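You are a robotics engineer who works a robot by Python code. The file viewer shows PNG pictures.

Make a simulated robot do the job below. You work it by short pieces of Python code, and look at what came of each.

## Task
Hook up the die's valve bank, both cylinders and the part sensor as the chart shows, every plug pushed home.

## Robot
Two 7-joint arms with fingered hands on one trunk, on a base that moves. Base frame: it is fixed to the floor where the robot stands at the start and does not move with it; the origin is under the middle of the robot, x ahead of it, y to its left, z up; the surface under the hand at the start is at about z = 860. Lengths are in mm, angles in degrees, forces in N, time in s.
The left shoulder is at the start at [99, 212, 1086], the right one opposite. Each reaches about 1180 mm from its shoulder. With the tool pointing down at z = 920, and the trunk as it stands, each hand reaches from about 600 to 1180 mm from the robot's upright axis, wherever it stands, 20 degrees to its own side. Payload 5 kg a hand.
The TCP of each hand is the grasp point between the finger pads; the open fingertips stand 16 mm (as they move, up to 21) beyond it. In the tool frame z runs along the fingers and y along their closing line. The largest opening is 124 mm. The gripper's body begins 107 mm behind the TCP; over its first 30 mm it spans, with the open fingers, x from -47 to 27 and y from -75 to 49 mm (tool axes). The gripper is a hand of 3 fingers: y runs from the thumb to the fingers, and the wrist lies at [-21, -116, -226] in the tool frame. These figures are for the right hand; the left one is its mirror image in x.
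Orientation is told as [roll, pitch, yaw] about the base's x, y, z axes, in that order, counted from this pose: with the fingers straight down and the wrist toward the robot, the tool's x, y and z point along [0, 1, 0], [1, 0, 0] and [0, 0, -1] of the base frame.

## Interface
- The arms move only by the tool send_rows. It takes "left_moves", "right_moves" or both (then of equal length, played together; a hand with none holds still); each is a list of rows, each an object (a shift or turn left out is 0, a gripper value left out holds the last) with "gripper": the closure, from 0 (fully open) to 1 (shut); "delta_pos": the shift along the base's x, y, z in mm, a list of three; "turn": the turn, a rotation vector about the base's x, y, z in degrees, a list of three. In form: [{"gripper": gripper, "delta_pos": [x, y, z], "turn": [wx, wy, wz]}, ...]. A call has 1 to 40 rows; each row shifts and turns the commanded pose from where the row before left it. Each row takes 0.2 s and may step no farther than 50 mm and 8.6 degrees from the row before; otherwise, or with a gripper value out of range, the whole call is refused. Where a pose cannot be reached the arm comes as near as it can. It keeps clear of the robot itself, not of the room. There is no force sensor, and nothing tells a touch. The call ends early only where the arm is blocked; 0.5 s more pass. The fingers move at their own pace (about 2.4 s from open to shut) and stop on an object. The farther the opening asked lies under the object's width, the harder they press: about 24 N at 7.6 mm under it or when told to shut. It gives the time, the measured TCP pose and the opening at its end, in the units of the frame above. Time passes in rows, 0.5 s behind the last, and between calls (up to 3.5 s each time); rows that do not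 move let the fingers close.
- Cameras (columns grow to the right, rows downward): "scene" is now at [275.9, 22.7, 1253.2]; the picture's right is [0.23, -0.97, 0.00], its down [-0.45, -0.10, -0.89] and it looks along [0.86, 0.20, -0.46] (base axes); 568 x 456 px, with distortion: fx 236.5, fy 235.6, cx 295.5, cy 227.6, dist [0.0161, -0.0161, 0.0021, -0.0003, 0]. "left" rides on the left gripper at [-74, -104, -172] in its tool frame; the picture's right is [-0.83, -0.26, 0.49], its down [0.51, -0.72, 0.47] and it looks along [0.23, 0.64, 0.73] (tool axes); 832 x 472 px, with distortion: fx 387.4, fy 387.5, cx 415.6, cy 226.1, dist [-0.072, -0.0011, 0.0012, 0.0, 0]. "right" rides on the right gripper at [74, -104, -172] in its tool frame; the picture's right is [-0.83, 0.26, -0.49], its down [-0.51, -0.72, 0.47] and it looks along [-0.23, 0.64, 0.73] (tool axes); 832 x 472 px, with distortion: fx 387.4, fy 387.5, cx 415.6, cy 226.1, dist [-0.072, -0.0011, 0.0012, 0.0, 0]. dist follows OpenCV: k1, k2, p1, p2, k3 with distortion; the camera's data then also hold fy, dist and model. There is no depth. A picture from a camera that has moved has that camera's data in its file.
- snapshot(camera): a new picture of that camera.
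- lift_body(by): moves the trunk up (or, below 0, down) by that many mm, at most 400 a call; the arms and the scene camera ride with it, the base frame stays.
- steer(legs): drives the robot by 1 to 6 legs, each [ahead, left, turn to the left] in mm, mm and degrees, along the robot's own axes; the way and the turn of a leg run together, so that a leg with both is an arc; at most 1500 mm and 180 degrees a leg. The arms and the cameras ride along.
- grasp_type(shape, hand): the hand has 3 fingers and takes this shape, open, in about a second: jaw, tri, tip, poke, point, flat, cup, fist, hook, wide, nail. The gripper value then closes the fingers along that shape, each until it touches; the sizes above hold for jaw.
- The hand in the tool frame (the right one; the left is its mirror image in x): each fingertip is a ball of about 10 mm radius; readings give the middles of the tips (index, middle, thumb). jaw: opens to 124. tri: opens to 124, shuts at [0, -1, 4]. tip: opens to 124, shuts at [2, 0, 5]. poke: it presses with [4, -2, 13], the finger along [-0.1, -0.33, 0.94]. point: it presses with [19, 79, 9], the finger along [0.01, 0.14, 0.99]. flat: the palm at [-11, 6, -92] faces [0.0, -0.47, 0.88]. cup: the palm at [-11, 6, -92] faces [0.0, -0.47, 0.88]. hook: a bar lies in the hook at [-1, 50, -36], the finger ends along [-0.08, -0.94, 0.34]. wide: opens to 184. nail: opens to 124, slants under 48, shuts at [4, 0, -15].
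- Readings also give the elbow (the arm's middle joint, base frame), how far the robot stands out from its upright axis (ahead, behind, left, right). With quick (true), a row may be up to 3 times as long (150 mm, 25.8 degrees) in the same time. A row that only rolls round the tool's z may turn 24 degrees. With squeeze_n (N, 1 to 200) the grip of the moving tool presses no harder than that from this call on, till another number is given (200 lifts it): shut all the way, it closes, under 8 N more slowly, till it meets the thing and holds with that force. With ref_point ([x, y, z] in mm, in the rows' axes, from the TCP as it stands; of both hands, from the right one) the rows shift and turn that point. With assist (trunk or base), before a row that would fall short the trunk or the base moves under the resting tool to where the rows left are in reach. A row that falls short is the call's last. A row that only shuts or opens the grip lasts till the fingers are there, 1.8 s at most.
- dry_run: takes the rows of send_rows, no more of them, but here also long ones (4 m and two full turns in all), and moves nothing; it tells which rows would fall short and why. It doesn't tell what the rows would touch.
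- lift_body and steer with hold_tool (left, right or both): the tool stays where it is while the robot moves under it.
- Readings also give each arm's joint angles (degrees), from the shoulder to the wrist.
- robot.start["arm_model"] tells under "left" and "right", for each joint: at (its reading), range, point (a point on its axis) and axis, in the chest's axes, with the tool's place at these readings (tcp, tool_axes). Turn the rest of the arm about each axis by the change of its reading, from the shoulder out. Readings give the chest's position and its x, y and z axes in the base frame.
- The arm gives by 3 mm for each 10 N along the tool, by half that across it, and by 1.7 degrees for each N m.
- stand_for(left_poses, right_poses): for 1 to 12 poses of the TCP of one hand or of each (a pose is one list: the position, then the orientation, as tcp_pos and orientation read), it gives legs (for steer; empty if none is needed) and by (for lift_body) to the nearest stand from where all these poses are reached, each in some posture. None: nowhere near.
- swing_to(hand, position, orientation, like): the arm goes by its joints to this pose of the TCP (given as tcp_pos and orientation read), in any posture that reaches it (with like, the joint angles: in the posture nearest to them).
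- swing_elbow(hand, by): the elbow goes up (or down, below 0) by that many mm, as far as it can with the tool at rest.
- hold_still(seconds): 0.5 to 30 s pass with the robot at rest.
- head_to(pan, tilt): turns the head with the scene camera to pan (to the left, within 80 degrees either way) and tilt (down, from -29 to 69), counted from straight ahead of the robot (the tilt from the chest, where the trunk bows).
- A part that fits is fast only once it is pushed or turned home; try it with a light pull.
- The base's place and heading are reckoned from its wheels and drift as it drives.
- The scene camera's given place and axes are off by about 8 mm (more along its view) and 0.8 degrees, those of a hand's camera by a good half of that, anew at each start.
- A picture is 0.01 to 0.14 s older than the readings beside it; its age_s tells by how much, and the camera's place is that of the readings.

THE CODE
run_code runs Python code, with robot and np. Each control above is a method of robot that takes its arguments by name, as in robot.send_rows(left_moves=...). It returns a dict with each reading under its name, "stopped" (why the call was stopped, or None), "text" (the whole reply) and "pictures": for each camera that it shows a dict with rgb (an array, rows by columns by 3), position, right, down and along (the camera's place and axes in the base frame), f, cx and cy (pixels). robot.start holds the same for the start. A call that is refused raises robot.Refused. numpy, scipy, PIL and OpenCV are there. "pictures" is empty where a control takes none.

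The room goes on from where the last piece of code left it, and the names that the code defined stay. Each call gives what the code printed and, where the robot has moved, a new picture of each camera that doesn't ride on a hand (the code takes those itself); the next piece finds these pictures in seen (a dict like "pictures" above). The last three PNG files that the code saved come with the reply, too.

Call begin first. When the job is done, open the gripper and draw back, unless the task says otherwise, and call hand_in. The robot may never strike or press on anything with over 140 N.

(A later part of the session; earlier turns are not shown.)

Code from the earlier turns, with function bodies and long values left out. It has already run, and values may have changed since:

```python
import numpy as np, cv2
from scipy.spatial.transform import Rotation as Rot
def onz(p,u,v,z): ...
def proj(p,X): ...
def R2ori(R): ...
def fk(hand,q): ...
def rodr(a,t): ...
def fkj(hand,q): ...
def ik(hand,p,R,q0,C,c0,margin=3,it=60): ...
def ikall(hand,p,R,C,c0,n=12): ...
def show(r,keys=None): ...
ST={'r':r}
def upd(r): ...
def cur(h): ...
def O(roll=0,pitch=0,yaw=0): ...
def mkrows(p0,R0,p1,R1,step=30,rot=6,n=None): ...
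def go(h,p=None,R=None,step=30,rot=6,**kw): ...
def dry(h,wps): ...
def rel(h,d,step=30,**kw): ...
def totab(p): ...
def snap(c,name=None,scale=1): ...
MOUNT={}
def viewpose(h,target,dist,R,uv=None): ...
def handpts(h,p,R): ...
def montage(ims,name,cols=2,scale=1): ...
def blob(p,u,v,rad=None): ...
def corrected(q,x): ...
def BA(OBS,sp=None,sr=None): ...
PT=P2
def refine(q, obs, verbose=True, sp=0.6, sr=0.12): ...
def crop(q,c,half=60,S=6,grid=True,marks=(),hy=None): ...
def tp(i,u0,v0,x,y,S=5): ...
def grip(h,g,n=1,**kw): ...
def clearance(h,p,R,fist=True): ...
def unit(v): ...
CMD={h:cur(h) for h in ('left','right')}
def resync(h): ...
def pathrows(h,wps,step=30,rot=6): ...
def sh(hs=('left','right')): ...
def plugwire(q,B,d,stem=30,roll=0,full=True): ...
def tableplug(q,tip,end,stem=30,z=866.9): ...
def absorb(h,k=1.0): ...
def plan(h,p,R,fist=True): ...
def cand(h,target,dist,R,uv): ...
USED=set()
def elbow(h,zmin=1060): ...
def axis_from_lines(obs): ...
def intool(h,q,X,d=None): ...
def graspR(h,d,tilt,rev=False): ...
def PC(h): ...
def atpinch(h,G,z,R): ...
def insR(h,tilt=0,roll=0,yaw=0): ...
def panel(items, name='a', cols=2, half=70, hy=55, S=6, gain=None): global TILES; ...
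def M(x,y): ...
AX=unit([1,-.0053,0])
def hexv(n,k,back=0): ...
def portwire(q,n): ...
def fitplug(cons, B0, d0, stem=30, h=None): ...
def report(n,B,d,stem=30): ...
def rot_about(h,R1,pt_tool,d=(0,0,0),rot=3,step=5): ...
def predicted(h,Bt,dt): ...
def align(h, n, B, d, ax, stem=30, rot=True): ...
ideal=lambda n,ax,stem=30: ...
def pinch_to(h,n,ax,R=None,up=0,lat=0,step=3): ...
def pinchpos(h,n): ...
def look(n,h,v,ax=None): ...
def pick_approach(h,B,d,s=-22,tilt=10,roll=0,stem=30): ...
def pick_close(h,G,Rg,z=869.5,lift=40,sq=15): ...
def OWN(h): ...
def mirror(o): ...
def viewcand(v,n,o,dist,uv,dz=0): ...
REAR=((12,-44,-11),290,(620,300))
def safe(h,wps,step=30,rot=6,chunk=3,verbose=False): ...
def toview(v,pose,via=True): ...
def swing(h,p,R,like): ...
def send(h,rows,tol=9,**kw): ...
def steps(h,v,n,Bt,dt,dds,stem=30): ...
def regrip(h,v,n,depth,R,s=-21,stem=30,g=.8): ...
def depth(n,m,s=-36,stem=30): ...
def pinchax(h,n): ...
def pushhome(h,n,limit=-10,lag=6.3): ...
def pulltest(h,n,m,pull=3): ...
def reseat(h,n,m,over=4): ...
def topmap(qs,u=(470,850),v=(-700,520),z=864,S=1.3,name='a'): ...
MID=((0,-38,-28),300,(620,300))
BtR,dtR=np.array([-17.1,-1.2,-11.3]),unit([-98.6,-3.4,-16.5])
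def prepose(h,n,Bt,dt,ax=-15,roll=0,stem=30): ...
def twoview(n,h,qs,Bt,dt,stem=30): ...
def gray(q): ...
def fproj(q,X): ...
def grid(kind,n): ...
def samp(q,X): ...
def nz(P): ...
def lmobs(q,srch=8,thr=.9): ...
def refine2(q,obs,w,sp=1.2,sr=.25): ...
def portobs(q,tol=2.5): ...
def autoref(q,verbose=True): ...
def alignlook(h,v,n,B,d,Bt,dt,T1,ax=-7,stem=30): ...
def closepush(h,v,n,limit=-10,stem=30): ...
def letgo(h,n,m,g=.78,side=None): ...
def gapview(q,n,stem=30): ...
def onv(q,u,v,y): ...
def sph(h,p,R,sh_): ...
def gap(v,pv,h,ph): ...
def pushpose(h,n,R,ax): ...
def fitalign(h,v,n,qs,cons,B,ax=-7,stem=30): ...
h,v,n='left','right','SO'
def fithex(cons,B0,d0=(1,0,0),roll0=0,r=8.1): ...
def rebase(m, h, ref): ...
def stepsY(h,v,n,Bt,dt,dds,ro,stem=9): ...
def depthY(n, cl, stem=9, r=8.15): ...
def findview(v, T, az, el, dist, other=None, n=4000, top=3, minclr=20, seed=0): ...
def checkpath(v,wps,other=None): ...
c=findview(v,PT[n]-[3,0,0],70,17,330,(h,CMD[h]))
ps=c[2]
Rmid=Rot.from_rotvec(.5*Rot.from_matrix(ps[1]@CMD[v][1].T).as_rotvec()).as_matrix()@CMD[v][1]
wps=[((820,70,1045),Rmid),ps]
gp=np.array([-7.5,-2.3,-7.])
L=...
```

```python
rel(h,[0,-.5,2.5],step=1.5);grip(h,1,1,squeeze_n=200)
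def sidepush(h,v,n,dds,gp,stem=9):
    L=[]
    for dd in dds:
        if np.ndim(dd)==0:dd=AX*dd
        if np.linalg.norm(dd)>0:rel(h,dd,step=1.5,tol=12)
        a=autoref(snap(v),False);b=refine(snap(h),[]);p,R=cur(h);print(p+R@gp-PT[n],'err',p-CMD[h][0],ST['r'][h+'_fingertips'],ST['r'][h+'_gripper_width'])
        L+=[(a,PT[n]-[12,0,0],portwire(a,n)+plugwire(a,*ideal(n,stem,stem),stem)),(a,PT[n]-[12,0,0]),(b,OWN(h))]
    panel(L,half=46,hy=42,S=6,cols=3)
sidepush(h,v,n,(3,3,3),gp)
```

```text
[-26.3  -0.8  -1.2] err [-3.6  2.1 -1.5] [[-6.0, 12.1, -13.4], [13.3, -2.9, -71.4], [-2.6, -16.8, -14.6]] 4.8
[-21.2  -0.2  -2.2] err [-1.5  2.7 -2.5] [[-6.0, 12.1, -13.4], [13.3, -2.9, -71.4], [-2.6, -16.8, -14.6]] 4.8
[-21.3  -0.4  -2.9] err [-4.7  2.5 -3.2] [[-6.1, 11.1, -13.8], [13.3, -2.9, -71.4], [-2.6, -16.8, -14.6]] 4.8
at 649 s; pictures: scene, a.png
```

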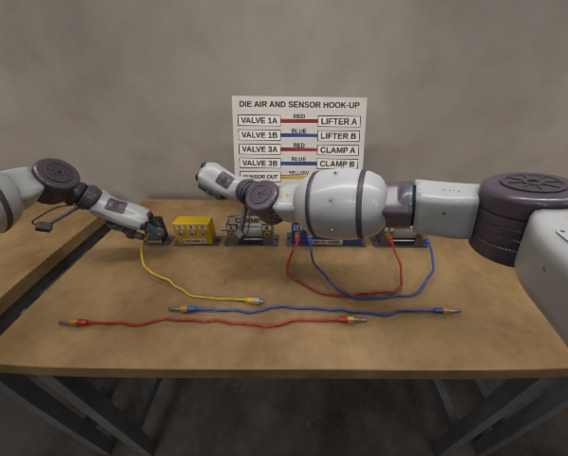

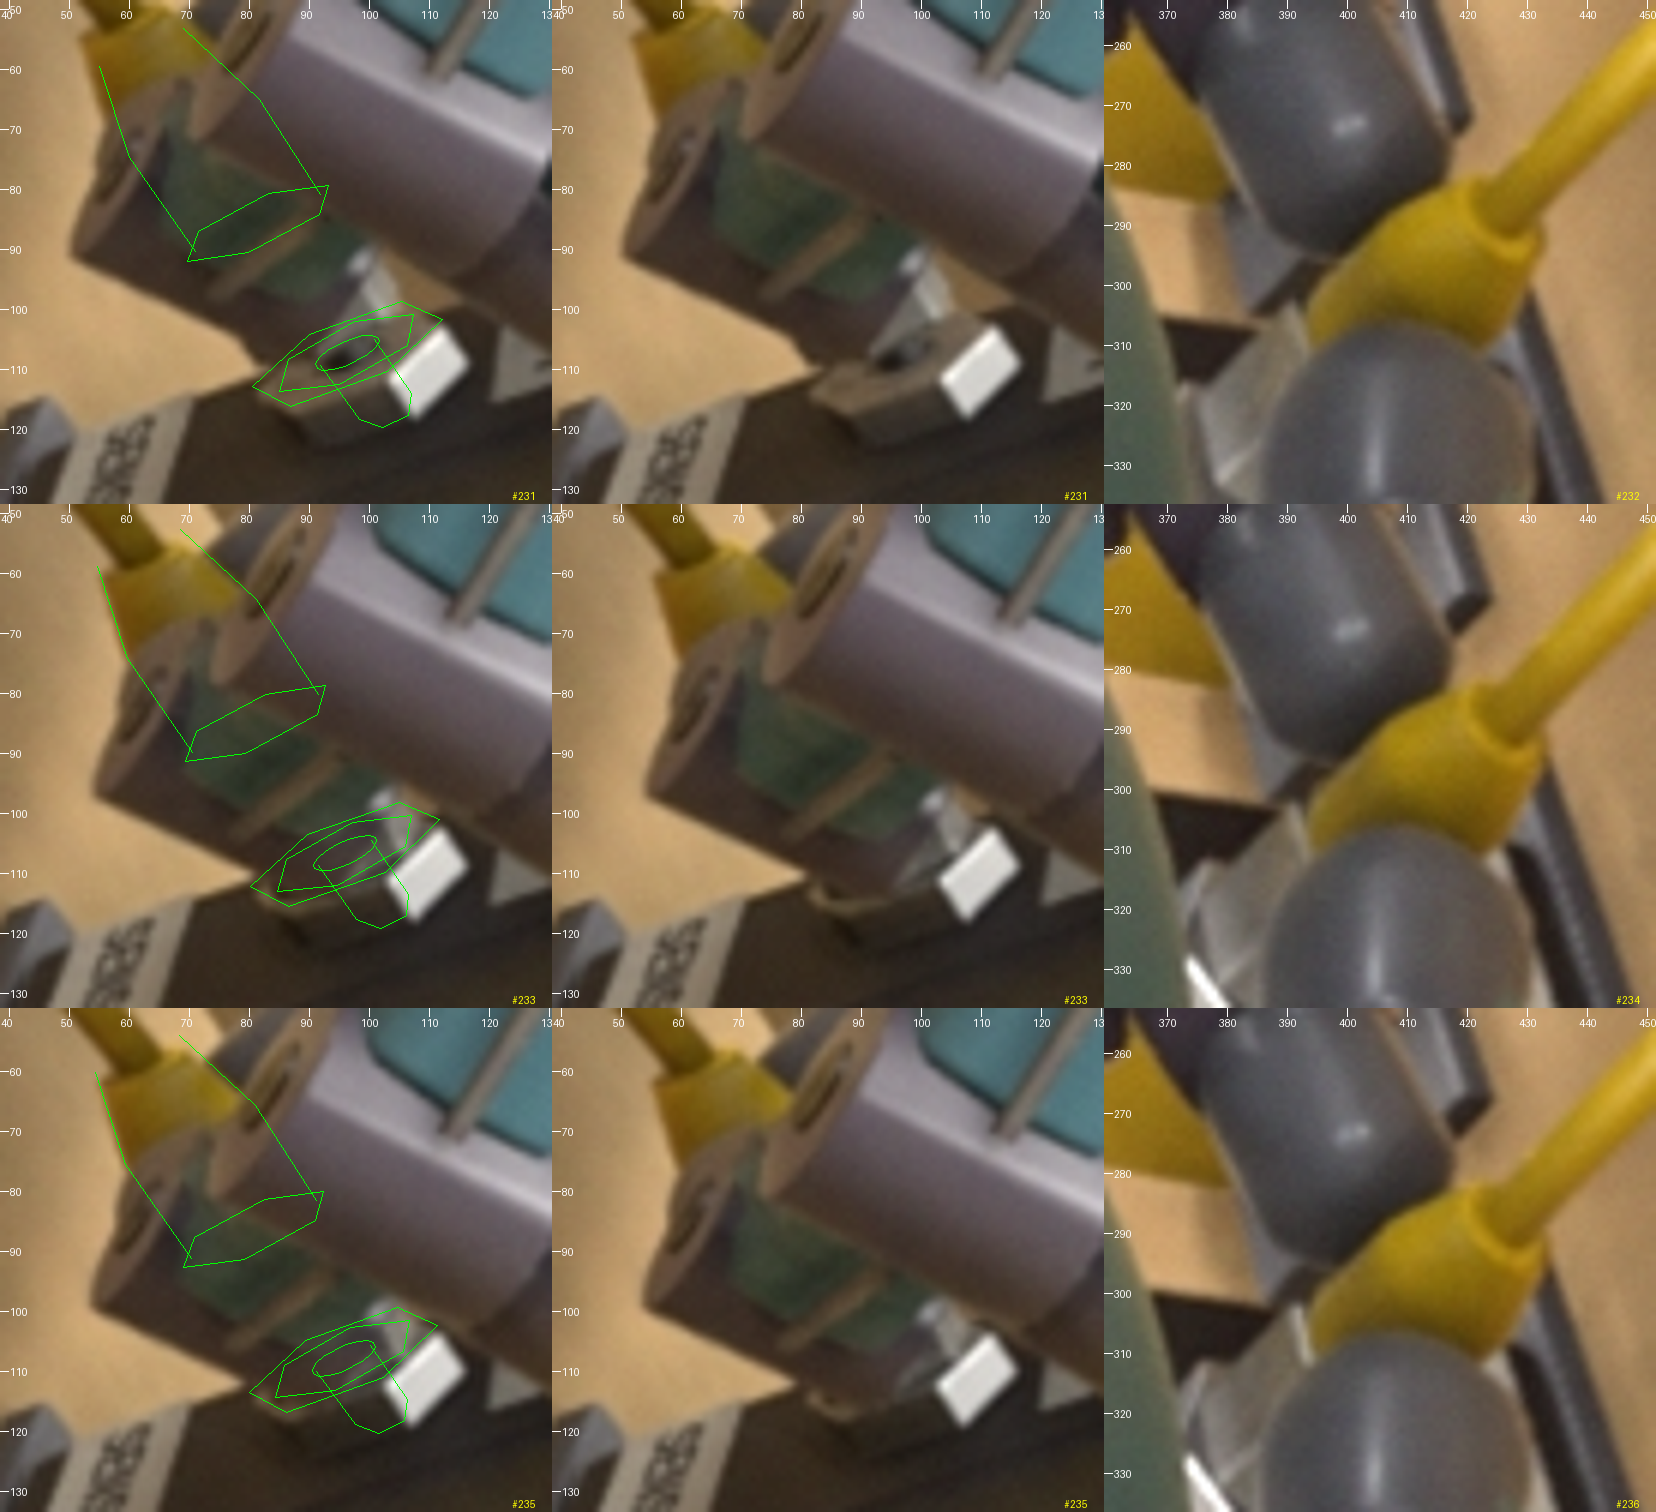

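```python
rel(h,-AX*4.5,step=2,tol=12);m=pinchax(h,n)[0];print(pinchax(h,n))
pulltest(h,n,m,1.8)
a=autoref(snap(v),False);L=[(a,PT[n]-[12,0,0],portwire(a,n)+plugwire(a,*ideal(n,9,9),9)),(a,PT[n]-[12,0,0])]
reseat(h,n,m,4);grip(h,.78,2)
rel(h,[-10,0,22],step=6);rel(h,[-35,25,60],step=15)
a=autoref(snap(v),False);L+=[(a,PT[n]-[12,0,0],portwire(a,n)+plugwire(a,*ideal(n,9,9),9)),(a,PT[n]-[12,0,0])]
panel(L,half=55,hy=42,S=7);sh()
```

```text
(np.float64(-20.986430849170556), np.float64(-21.379815853143))
pull: meas -21.1 cmd -22.8
seat: meas -20.3 cmd -17.0
left [778.1 276.9 987.7] [ 23.8   0.1 -90.2] err [ 1.3  0.  -0.4] [ 0.1  0.2 -0.2] w 28.1 elb [ 270.  480. 1203.] q567 [126.3, -61.3, -91.6]
right [ 906.9   62.5 1045.2] [-54.6 -42.5  88.7] err [ 0.1  0.7 -1.8] [ 0.2 -0.3 -0.3] w 0.0 elb [ 543. -511. 1161.] q567 [-36.3, -25.2, 88.5]
at 656 s; pictures: scene, a.png
```

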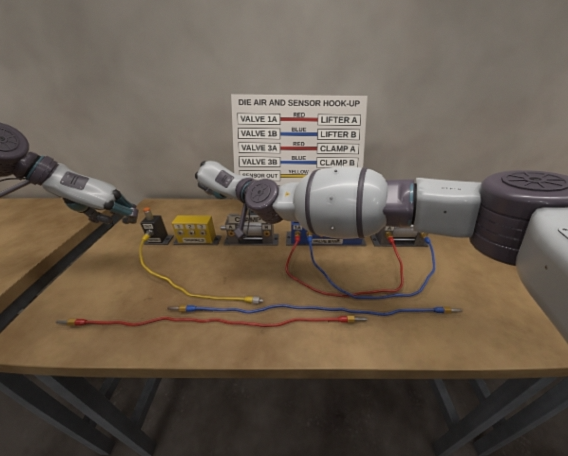

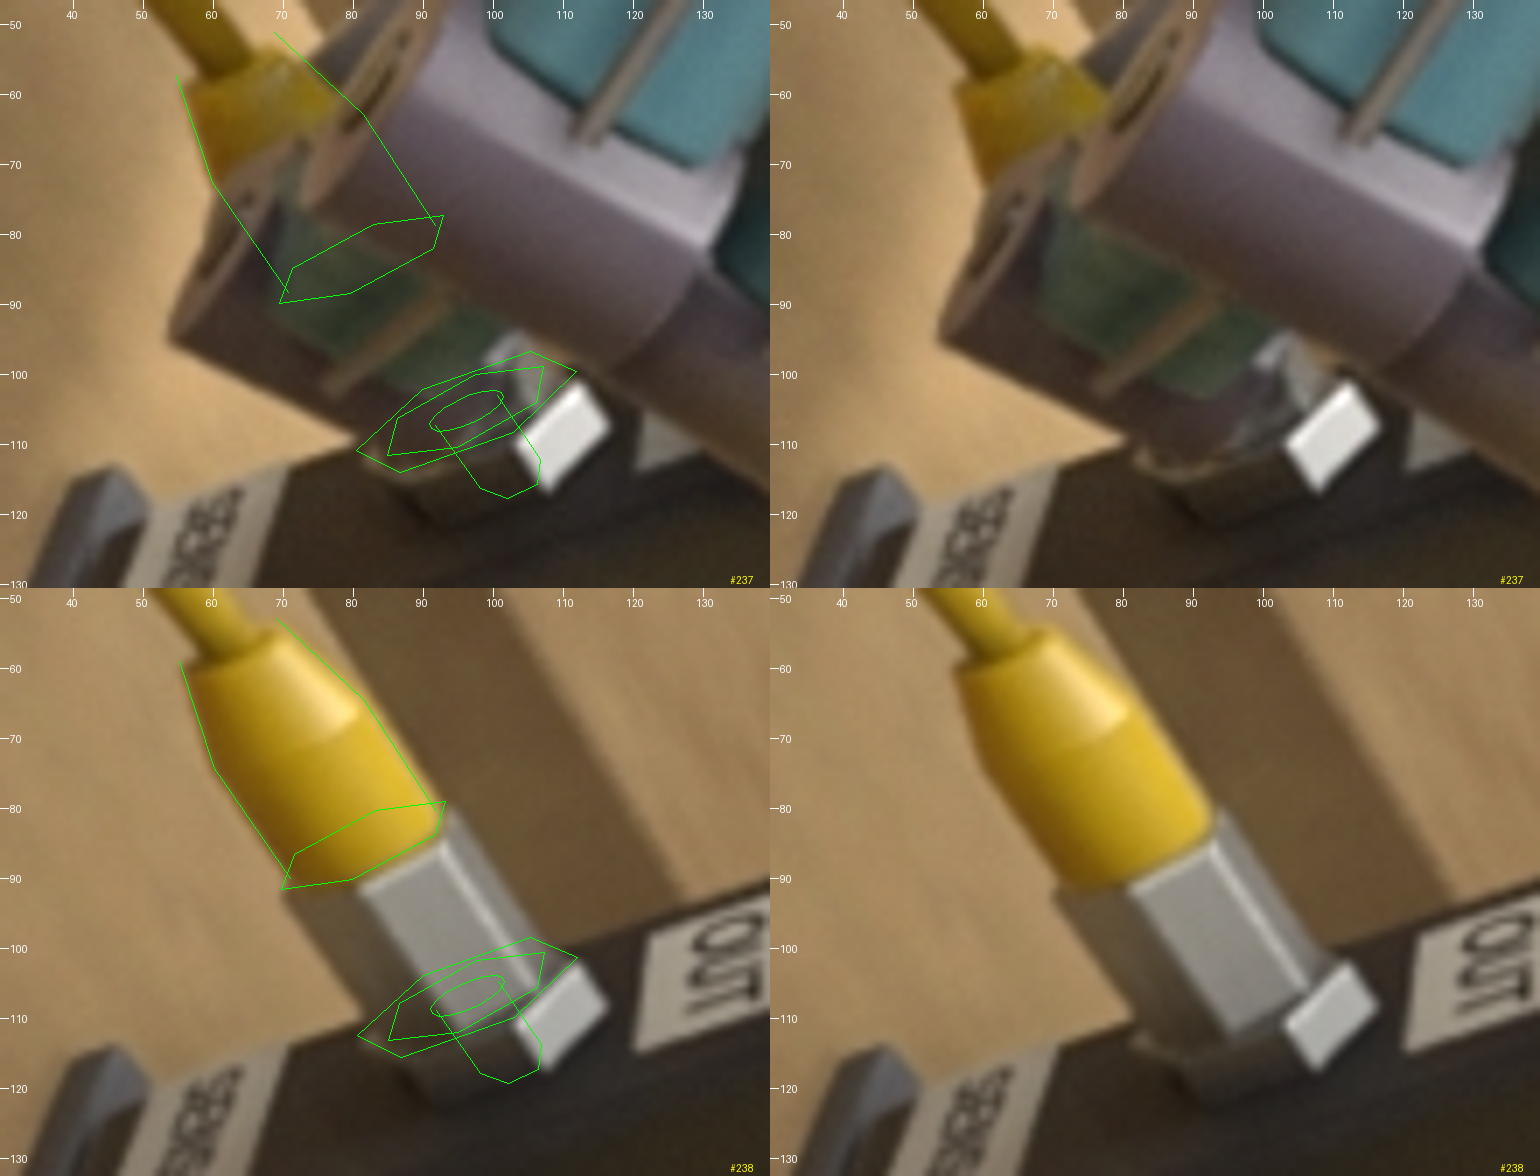

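```python
wps=[((820,20,1060),O(-25,-35,50)),((720,-90,1030),O(-8,-15,15)),((645,-135,960),O(0,0,0))]
checkpath('right',wps,('left',CMD['left']));dry('right',wps)
safe('right',wps,verbose=True)
upd(robot.grasp_type(shape='nail',hand='right'));grip('right',.8,2,squeeze_n=200)
upd(robot.grasp_type(shape='fist',hand='left'));sh()
q=autoref(snap('right','b',1.5));topmap([snap('scene')],name='c')
panel([(q,(630,-70,867))],half=80,hy=55,cols=1)
```

```text
path clr 56 gap 153
every row is in reach
right fingertips at the last pose, as now bent (base frame): [[648.0, 65.0, 1028.0], [652.0, 43.0, 1029.0], [668.0, 91.0, 981.0]]
elbow z [1249, 1300, 1314, 1328, 1308, 1287]
left [777.6 277.7 988.5] [ 23.8   0.1 -90.2] err [0.8 0.8 0.4] [ 0.1  0.2 -0.2] w 0.0 elb [ 272.  478. 1212.] q567 [126.3, -60.6, -92.3]
right [ 644.8 -135.8  956.9] [-0.1 -0.1  0.1] err [-0.2 -0.8 -3.1] [-0.1 -0.1  0.1] w 25.5 elb [ 505. -587. 1287.] q567 [56.7, -79.7, 99.6]
pic 239 lm 85 ['CA', 'CB'] corr [0.09, -1.3, -0.39, -0.18, -0.05, 0.02]
at 669 s; pictures: scene, b.png, c.png, a.png
```

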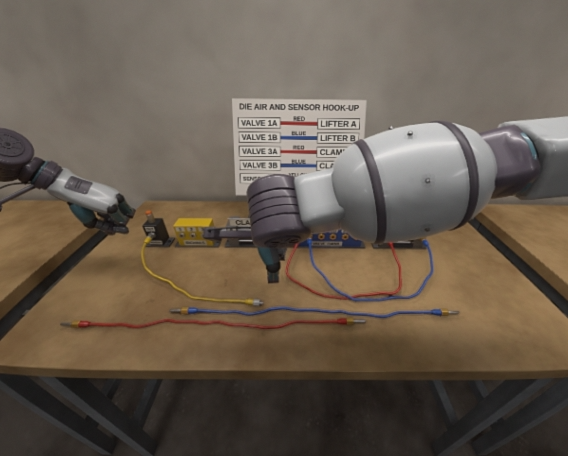

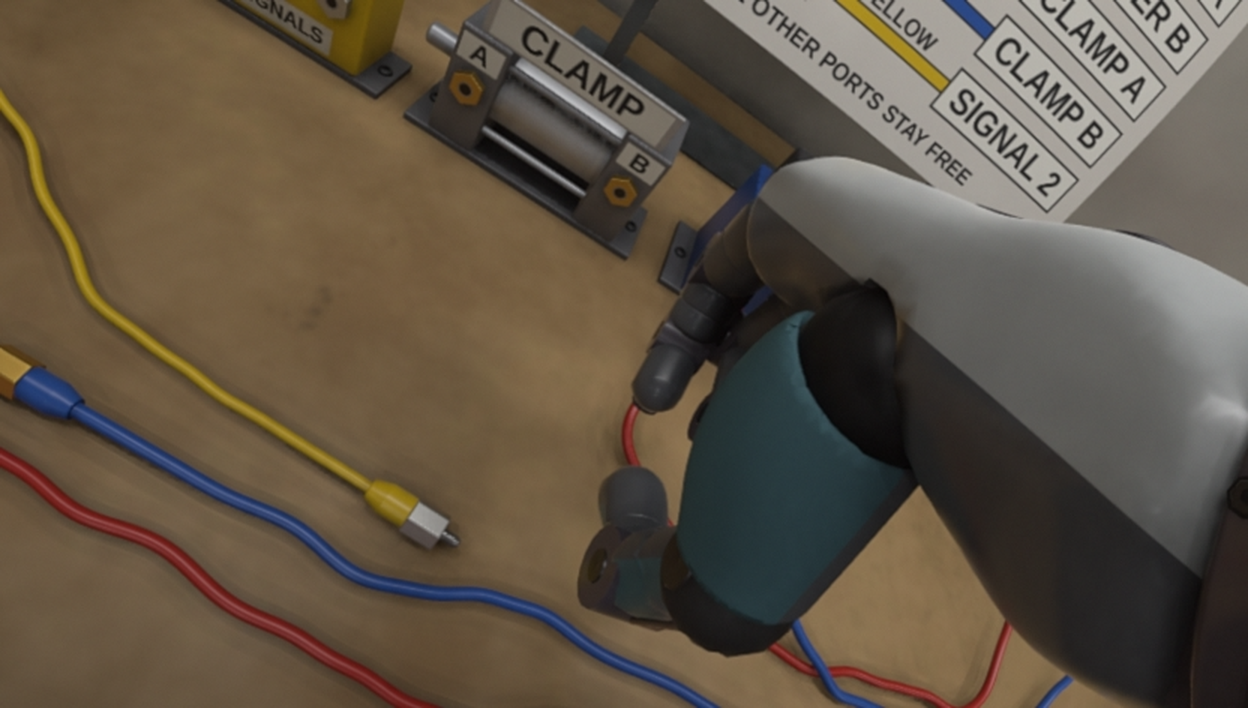

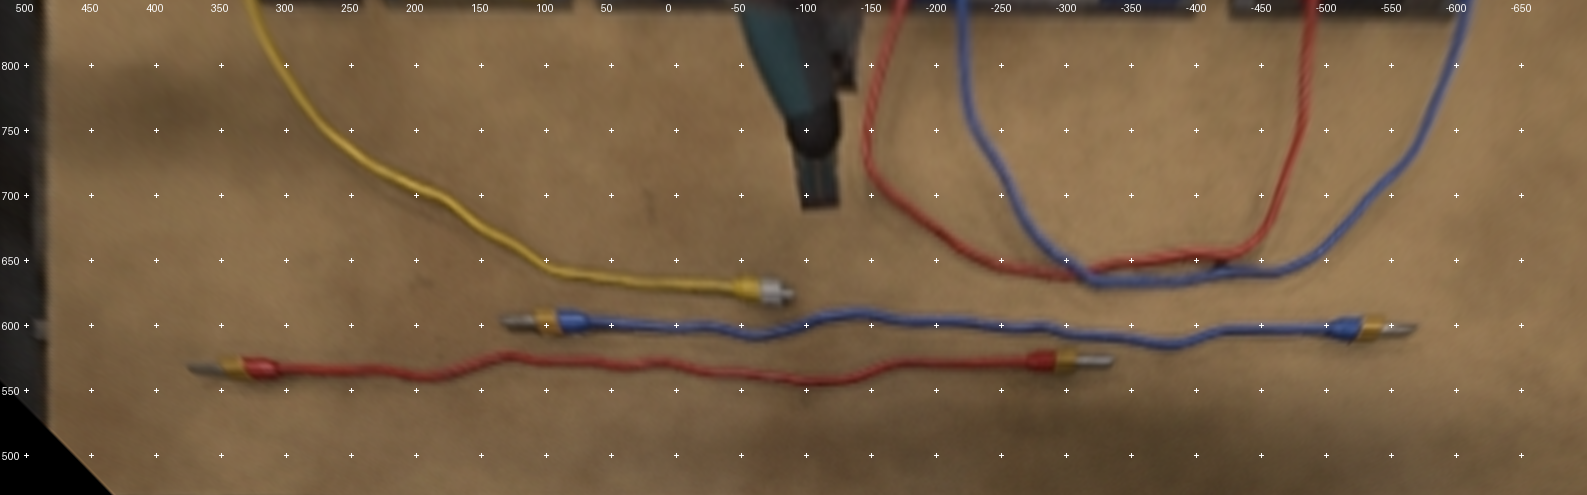

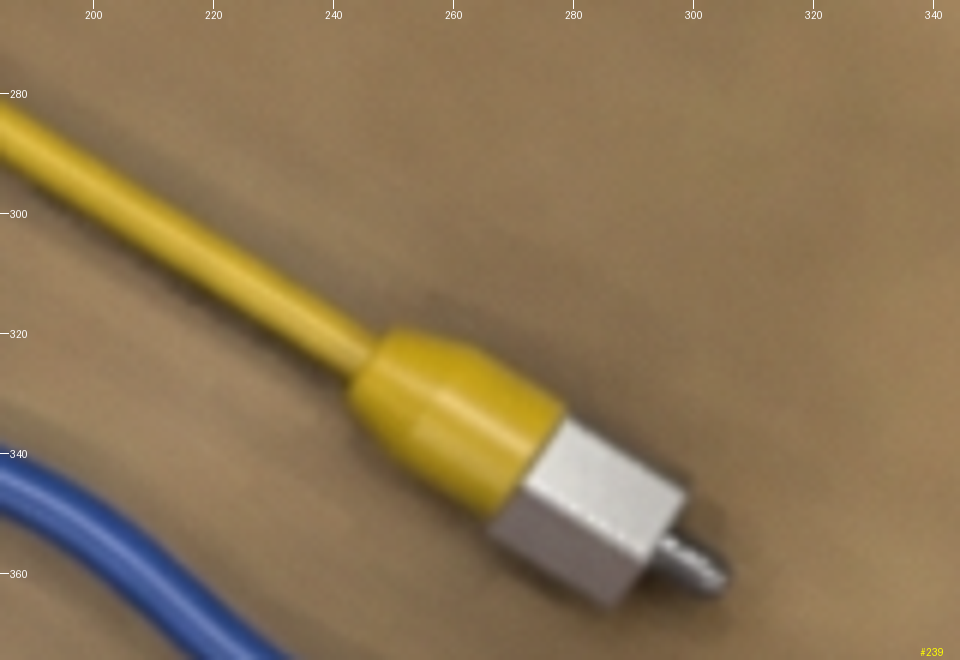

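```python
h,v,n='right','left','S2'
B,d=tableplug(q,M(730,585)[1:],M(368,365)[1:],stem=9)
G,Rg,q0=pick_approach(h,B,d,s=-23,tilt=10)
panel([(q0,B-10*d,plugwire(q0,B,d,9)+[proj(q0,[G,G+[0,0,20]])])],half=110,hy=80,cols=1)
print(ST['r'][h+'_fingertips'])
```

```text
B [618.2 -97.1 866.9] dir -95.0 len 45.4
right [619.8 -80.9 871.5] [-10.   0.  -5.] err [-0.8 -0.1  0.4] [ 0.  0. -0.] w 25.5 elb [ 547. -468. 1253.] q567 [57.1, -89.8, 108.5]
[[5.0, 22.8, -15.6], [-13.0, -4.0, -55.8], [3.0, -22.9, -16.2]]
at 673 s; pictures: scene, a.png
```

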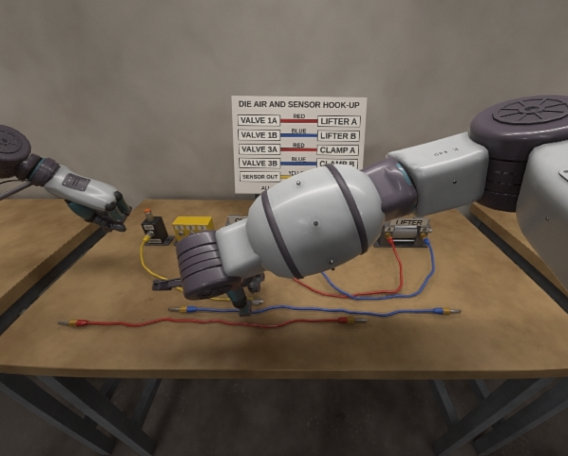

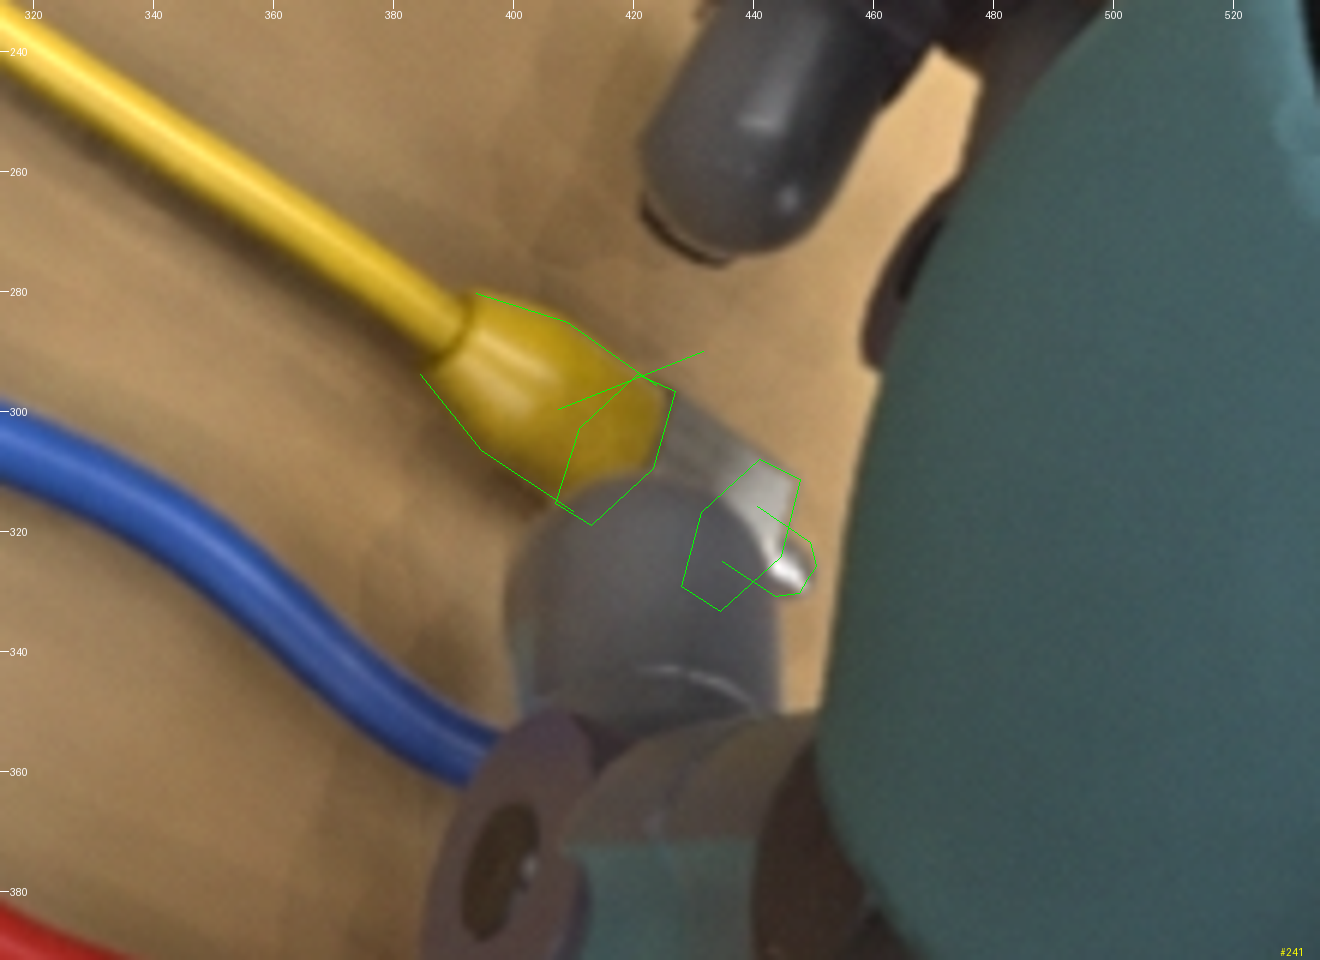

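```python
print([onz(*M(*p),863).round(1) for p in ((480,760),(350,660))],G)
grip(h,.85,2);print(ST['r'][h+'_gripper_width'],ST['r'][h+'_fingertips'])
q1,q2=pick_close(h,G+[1.2,0,0],Rg,lift=40)
Bl,dl=q2['pose'][h][0]+q2['pose'][h][1]@BtR,q2['pose'][h][1]@dtR
panel([(q1,OWN(h),plugwire(q1,B,d,9)),(q2,OWN(h),plugwire(q2,Bl,dl,9))],half=70,hy=55)
Bt,dt=np.array([-18.3,-1.2,-10.8]),unit([-.99,-.03,-.13])
p,R=prepose(h,n,Bt,dt,ax=-20,stem=9);print(p,R2ori(R))
wps=[((640,-20,925),graspR(h,[.7,-1,0],5)),((690,60,925),graspR(h,[1,-.5,0],3)),(p-[35,15,-12],R),(p,R)]
dry(h,wps+[pushpose(h,n,insR(h,26),-18)])
for o,dist,uv in (MID,REAR,((10,-44,-14),300,(630,300))):
    pv=viewcand(v,n,o,dist,uv);print(gap(v,pv,h,(p,R)))
```

```text
[array([589.2, -77.2, 863. ]), array([592.2, -62.6, 863. ])] [620.2 -74.2 866.9]
18.7 [[4.2, 20.4, -15.5], [-12.9, -4.4, -56.2], [3.1, -18.9, -17.8]]
right [621.6 -81.5 856.3] [-9.9 -0.1 -5.1] err [-0.2 -0.8  1.7] [ 0.1 -0.1 -0.1] w 18.9 elb [ 547. -460. 1243.] q567 [55.5, -89.4, 108.8]
widths 10.2 10.2 7.8 [[5.5, 14.5, -14.7], [-13.2, -2.8, -70.1], [3.2, -16.4, -17.2]]
right [621.3 -80.3 894.5] [-10.    0.1  -5. ] err [-0.6  0.4 -0.1] [ 0.   0.1 -0. ] w 7.8 elb [ 545. -469. 1271.] q567 [59.4, -90.2, 107.6]
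[783.8 133.  900.6] [ 7.5 -0.1 91.4]
every row is in reach
right fingertips at the last pose, as now bent (base frame): [[734.0, 378.0, 906.0], [732.0, 360.0, 965.0], [744.0, 350.0, 910.0]]
[  0. -38. -28.] tcp [ 802.7  252.2 1002.5] az/el [-34.6  33.4] clr [132.7  51.3 152.4] ik 0 [ 192.  507. 1187.]
37
[ 12. -44. -11.] tcp [ 749.7  223.6 1004.5] az/el [-4.4 27.4] clr [129.8  91.6 205.4] ik 0 [ 164.  511. 1160.]
28
[ 10. -44. -14.] tcp [ 751.1  236.3 1009.9] az/el [-10.6  28.1] clr [135.3  93.8 206.4] ik 0 [ 146.  514. 1161.]
38
at 680 s; pictures: scene, a.png
```

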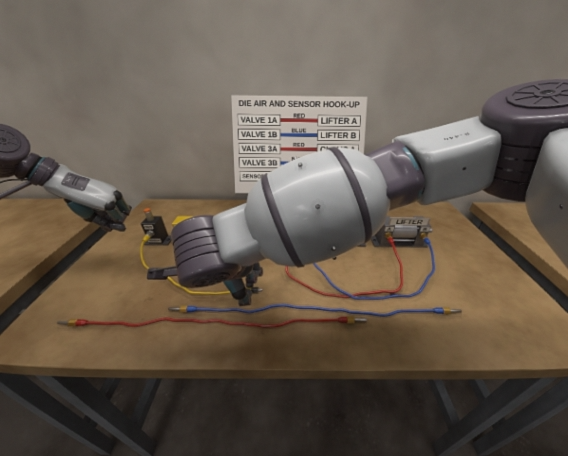

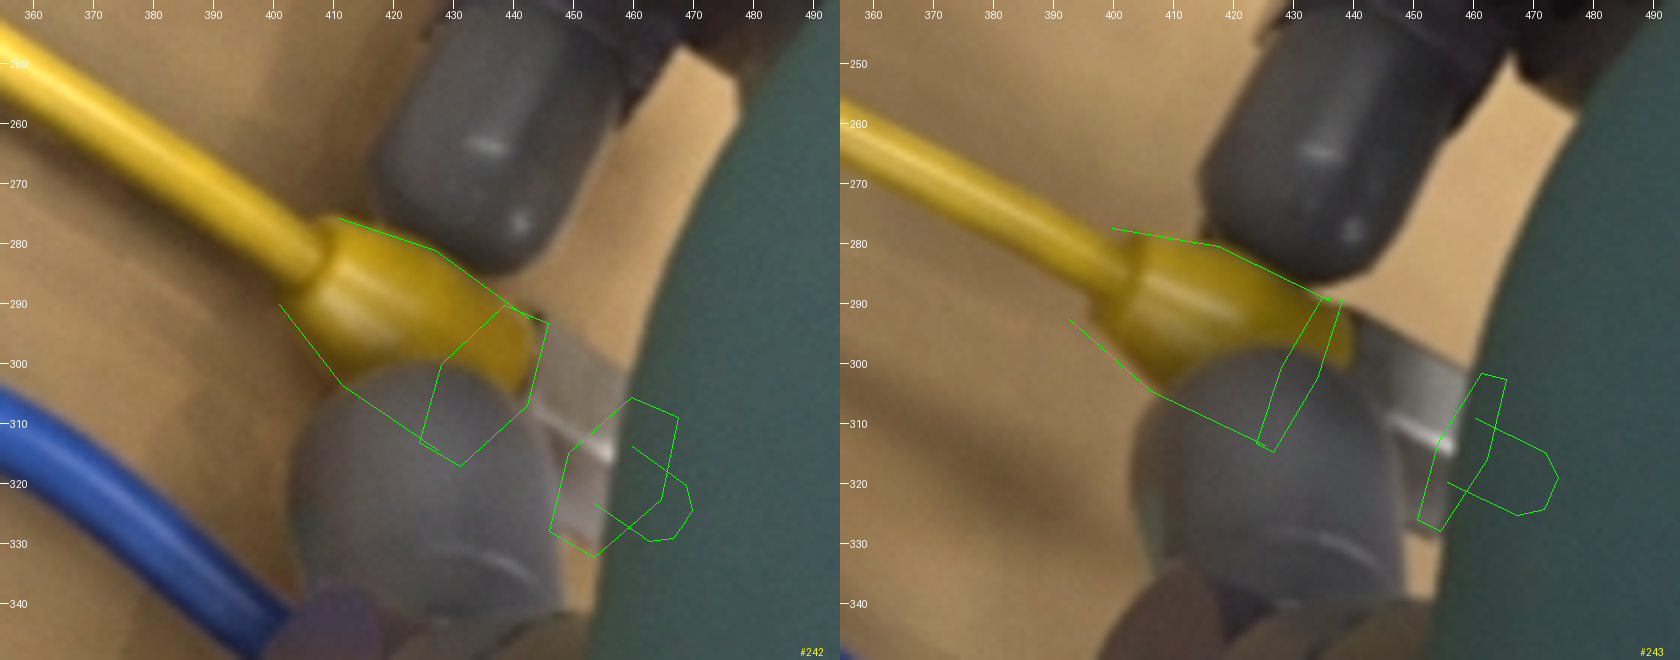

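```python
wps=[((680,-50,920),graspR(h,[.35,-1,0],5)),((725,25,925),graspR(h,[1,-.9,0],5)),((748,100,915),graspR(h,[1,-.2,0],0)),(p-[15,3,-4],R),(p,R)]
send(h,pathrows(h,wps,step=10,rot=3.5));sh(h)
pm=viewcand(v,n,(0,-38,-35),300,(620,300));pr=viewcand(v,n,(10,-44,-14),300,(630,300))
w2=[((770,290,1030),O(10,-20,-60)),pm];checkpath(v,w2,(h,CMD[h]));dry(v,w2)
safe(v,w2,verbose=True);upd(robot.hold_still(seconds=.5));a1=autoref(snap(v));a2=toview(v,pr,False);sh()
B,d=twoview(n,h,(a1,a2),Bt,dt,stem=9)
```

```text
right [781.7 131.8 901.2] [ 7.5 -0.3 91.2] err [-2.1 -1.2  0.6] [ 0.2  0.  -0.2] w 7.4 elb [ 552. -323. 1146.] q567 [114.3, -62.4, -42.1]
[ -0. -38. -35.] tcp [ 817.4  252.2 1002.5] az/el [-41.6  33.4] clr [132.7  41.  138.3] ik 0 [ 214.  500. 1175.]
[ 10. -44. -14.] tcp [ 751.1  236.3 1009.9] az/el [-10.6  28.1] clr [135.3  93.8 206.4] ik 0 [ 144.  513. 1151.]
path clr 41 gap 40
every row is in reach
left fingertips at the last pose, as now bent (base frame): [[660.0, 488.0, 1053.0], [665.0, 511.0, 1051.0], [701.0, 456.0, 1033.0]]
elbow z [1201, 1199, 1193, 1173]
pic 244 lm 31 ['CB'] corr [0.73, 0.54, 0.67, 0.01, 0.08, -0.04]
elbow z [1230, 1222]
pic 245 lm 44 ['CA', 'S2', 'S3'] corr [0.5, -0.17, -0.81, -0.0, -0.12, -0.05]
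left [ 750.6  237.4 1009.5] [ 10.  -44.1 -14.2] err [-0.4  1.1 -0.4] [-0.  -0.1 -0.2] w 0.0 elb [ 162.  510. 1224.] q567 [163.3, 32.5, -78.8]
right [781.7 131.6 901.1] [ 7.3 -0.1 91.6] err [-2.1 -1.4  0.5] [-0.  -0.2  0.2] w 7.4 elb [ 551. -323. 1149.] q567 [114.3, -62.8, -42.5]
tip-port: ax -22.1 lat -1.34 up 0.56 | yaw 0.2 pitch 0.2
at 696 s; pictures: scene, a.png
```

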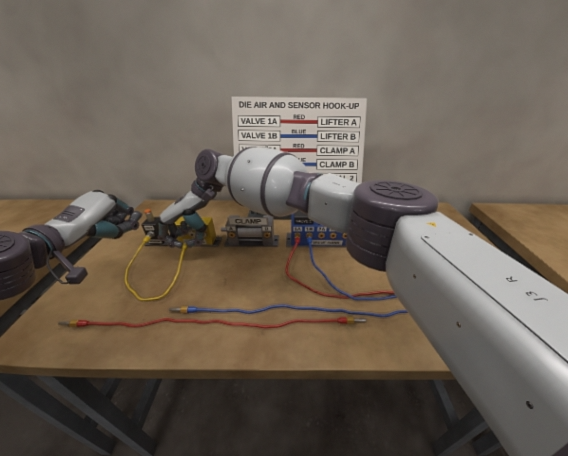

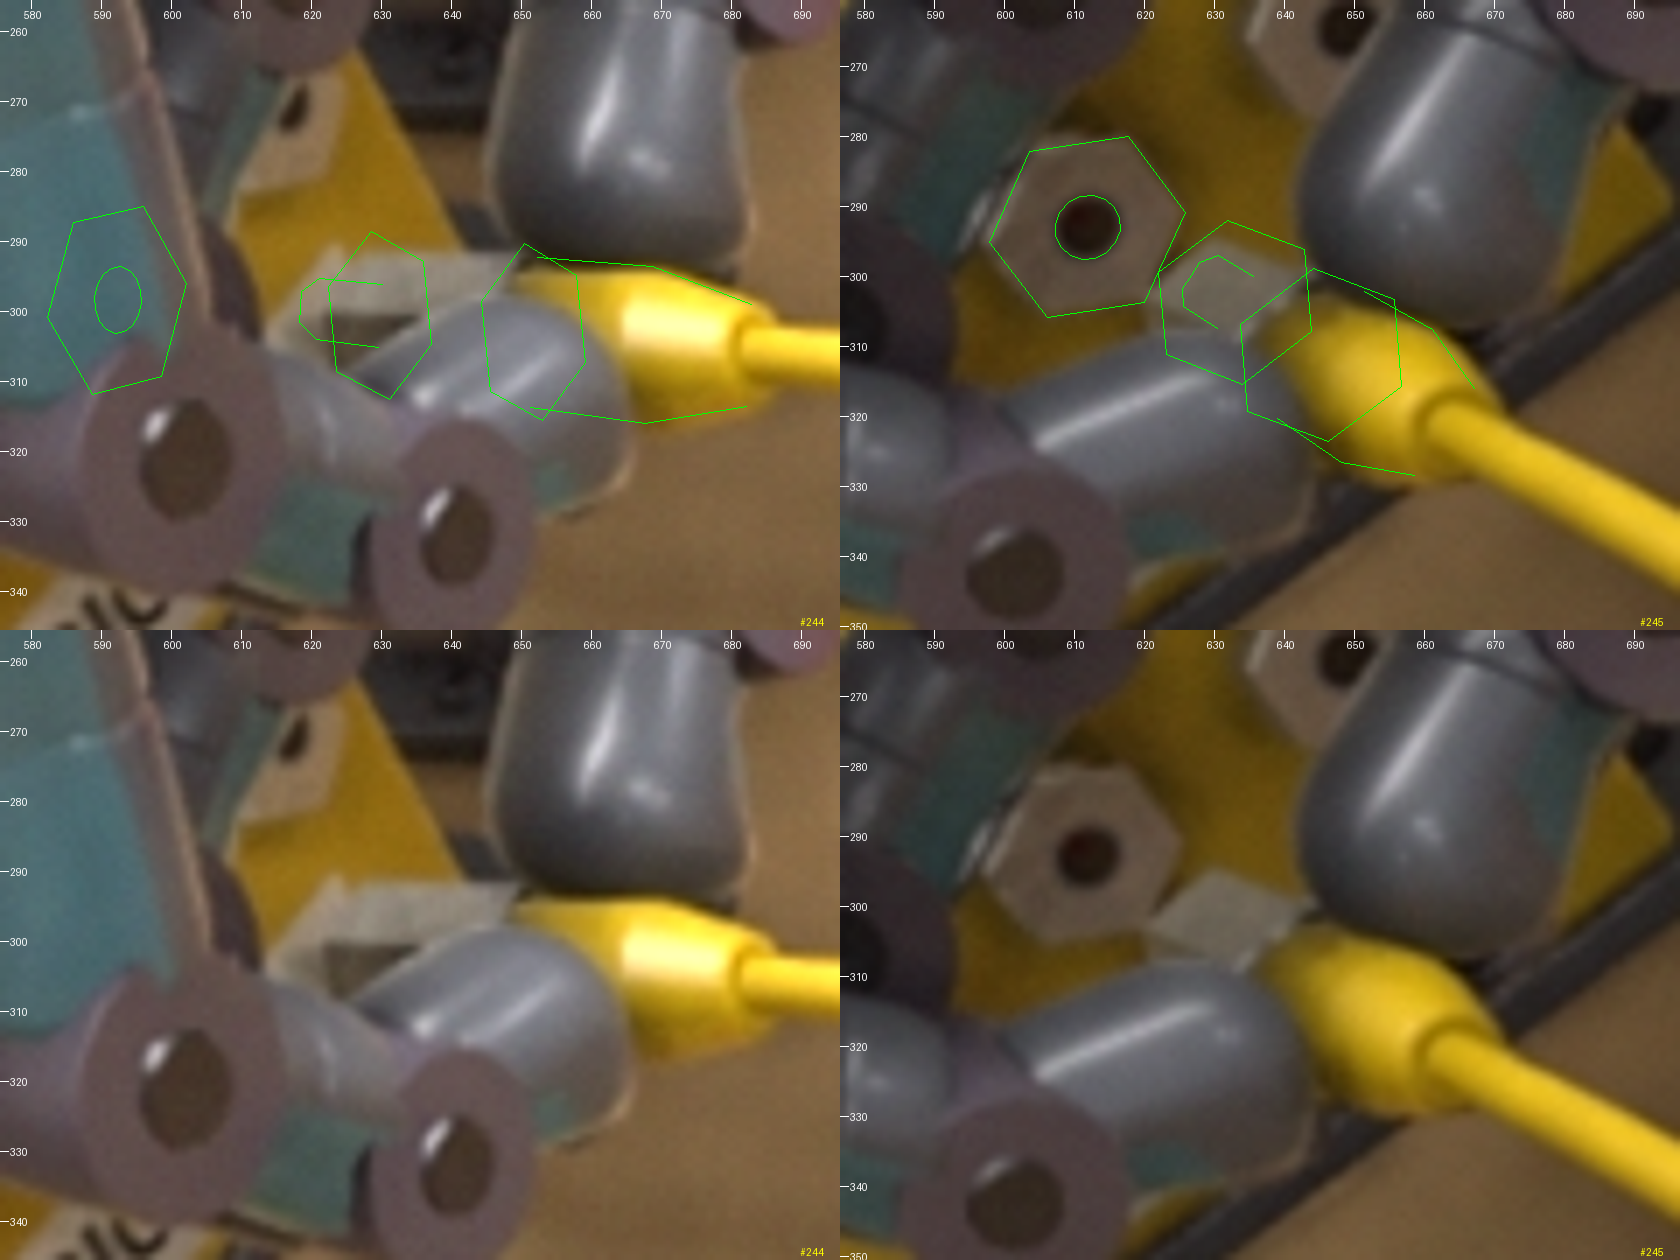

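```python
cons=[(('v',0,120),M(1215,868)),(('v',0,60),M(1148,920)),(('v',-16,120),M(1310,903)),(('v',-16,60),M(1240,968)),(-36,M(1447,1052)),
      (('ed',120),M(450,884)),(('v',0,60),M(325,946)),(('ed',60),M(400,946)),(-36,M(748,980))]
B1,d1,ro=fithex(cons,B);report(n,B1,d1,9);Bt,dt=intool(h,a2,B1,d1);print(Bt,dt*100)
# stand the hand upright (keeps the middle finger back), fix yaw only
p,R=cur(h);tt=Bt+9*dt
yaw=np.degrees(np.arctan2(d1[1],d1[0]))
R1=Rot.from_euler('z',-yaw,degrees=True).as_matrix()@Rot.from_euler('y',-5,degrees=True).as_matrix()@CMD[h][1]
rot_about(h,R1,tt,d=PT[n]+AX*-6-(B1+9*d1),step=4);sh(h)
a4=autoref(snap(v));B,d=predicted(h,Bt,dt);report(n,B,d,9)
panel([(a4,PT[n]-[15,0,0],plugwire(a4,B,d,9,ro)+portwire(a4,n)),(a4,PT[n]-[15,0,0])],half=45,hy=40,S=9)
```

```text
res [-0.1, 0.1, 0.3, 0.4, 0.3, -0.1, -0.0, -0.1, -0.0, 0.2, -0.0, -0.3, -0.2, -0.1, -0.0, -0.1] roll -3.8 r 8.15
tip-port: ax -21.2 lat 0.19 up -1.62 | yaw 3.5 pitch -2.1
[-19.5  -0.2  -9.1] [-99.5   2.8  -9.1]
right [799.3 133.  900.2] [ 2.2 -0.1 88.4] err [-0.3 -1.3  0.5] [ 0.1 -0.3  0.2] w 7.4 elb [ 553. -333. 1151.] q567 [110.0, -57.5, -38.8]
pic 246 lm 48 ['CA'] corr [0.39, -0.15, -0.8, 0.01, -0.12, -0.03]
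tip-port: ax -4.3 lat 0.07 up 0.08 | yaw 0.3 pitch 3.0
at 697 s; pictures: scene, a.png
```

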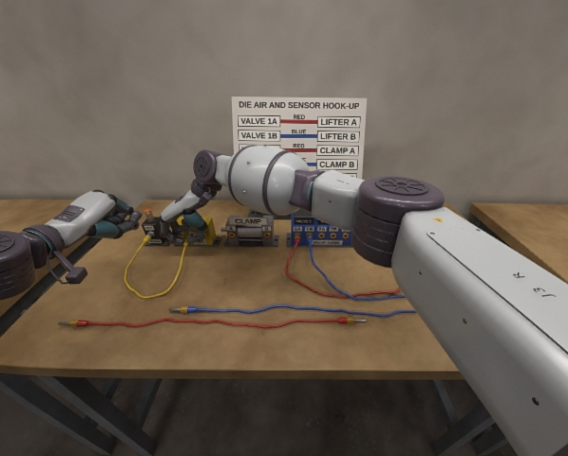

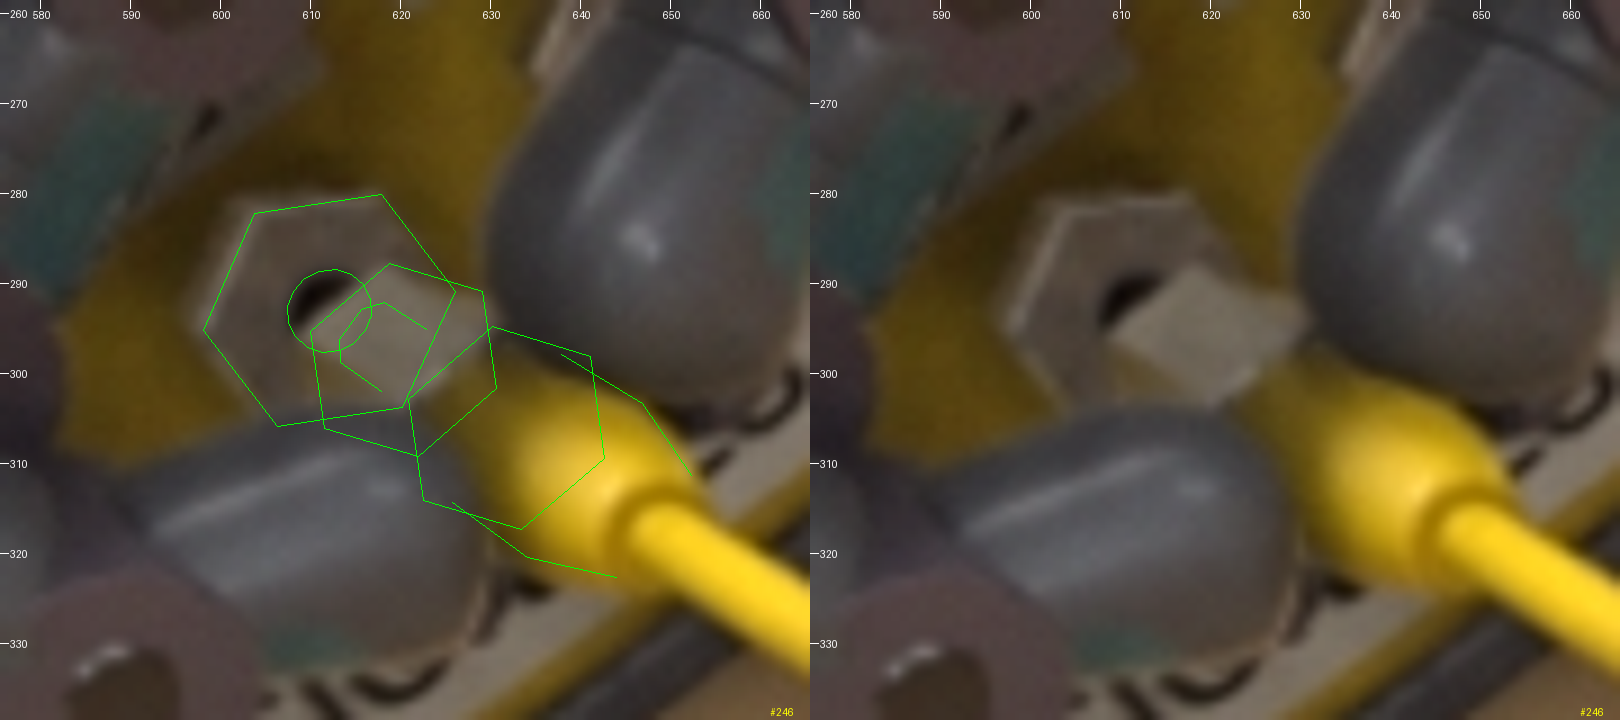

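```python
USED.add(n)
stepsY(h,v,n,Bt,dt,([4,-.3,0],2.5,2),ro);print(ST['r'][h+'_fingertips'])
```

```text
tip-port: ax -2.3 lat 2.17 up -0.92 | yaw 0.3 pitch 3.0
  err [-2.3  1.1 -0.5] w 7.4
tip-port: ax 2.0 lat 0.56 up 1.53 | yaw 0.3 pitch 3.1
  err [-0.5 -0.6  1.9] w 7.4
tip-port: ax 3.6 lat 1.87 up -0.12 | yaw 0.3 pitch 3.0
  err [-1.   0.8  0.3] w 7.4
[[6.3, 13.3, -13.8], [-13.2, -2.6, -70.9], [2.8, -15.8, -14.7]]
at 699 s; pictures: scene, a.png
```

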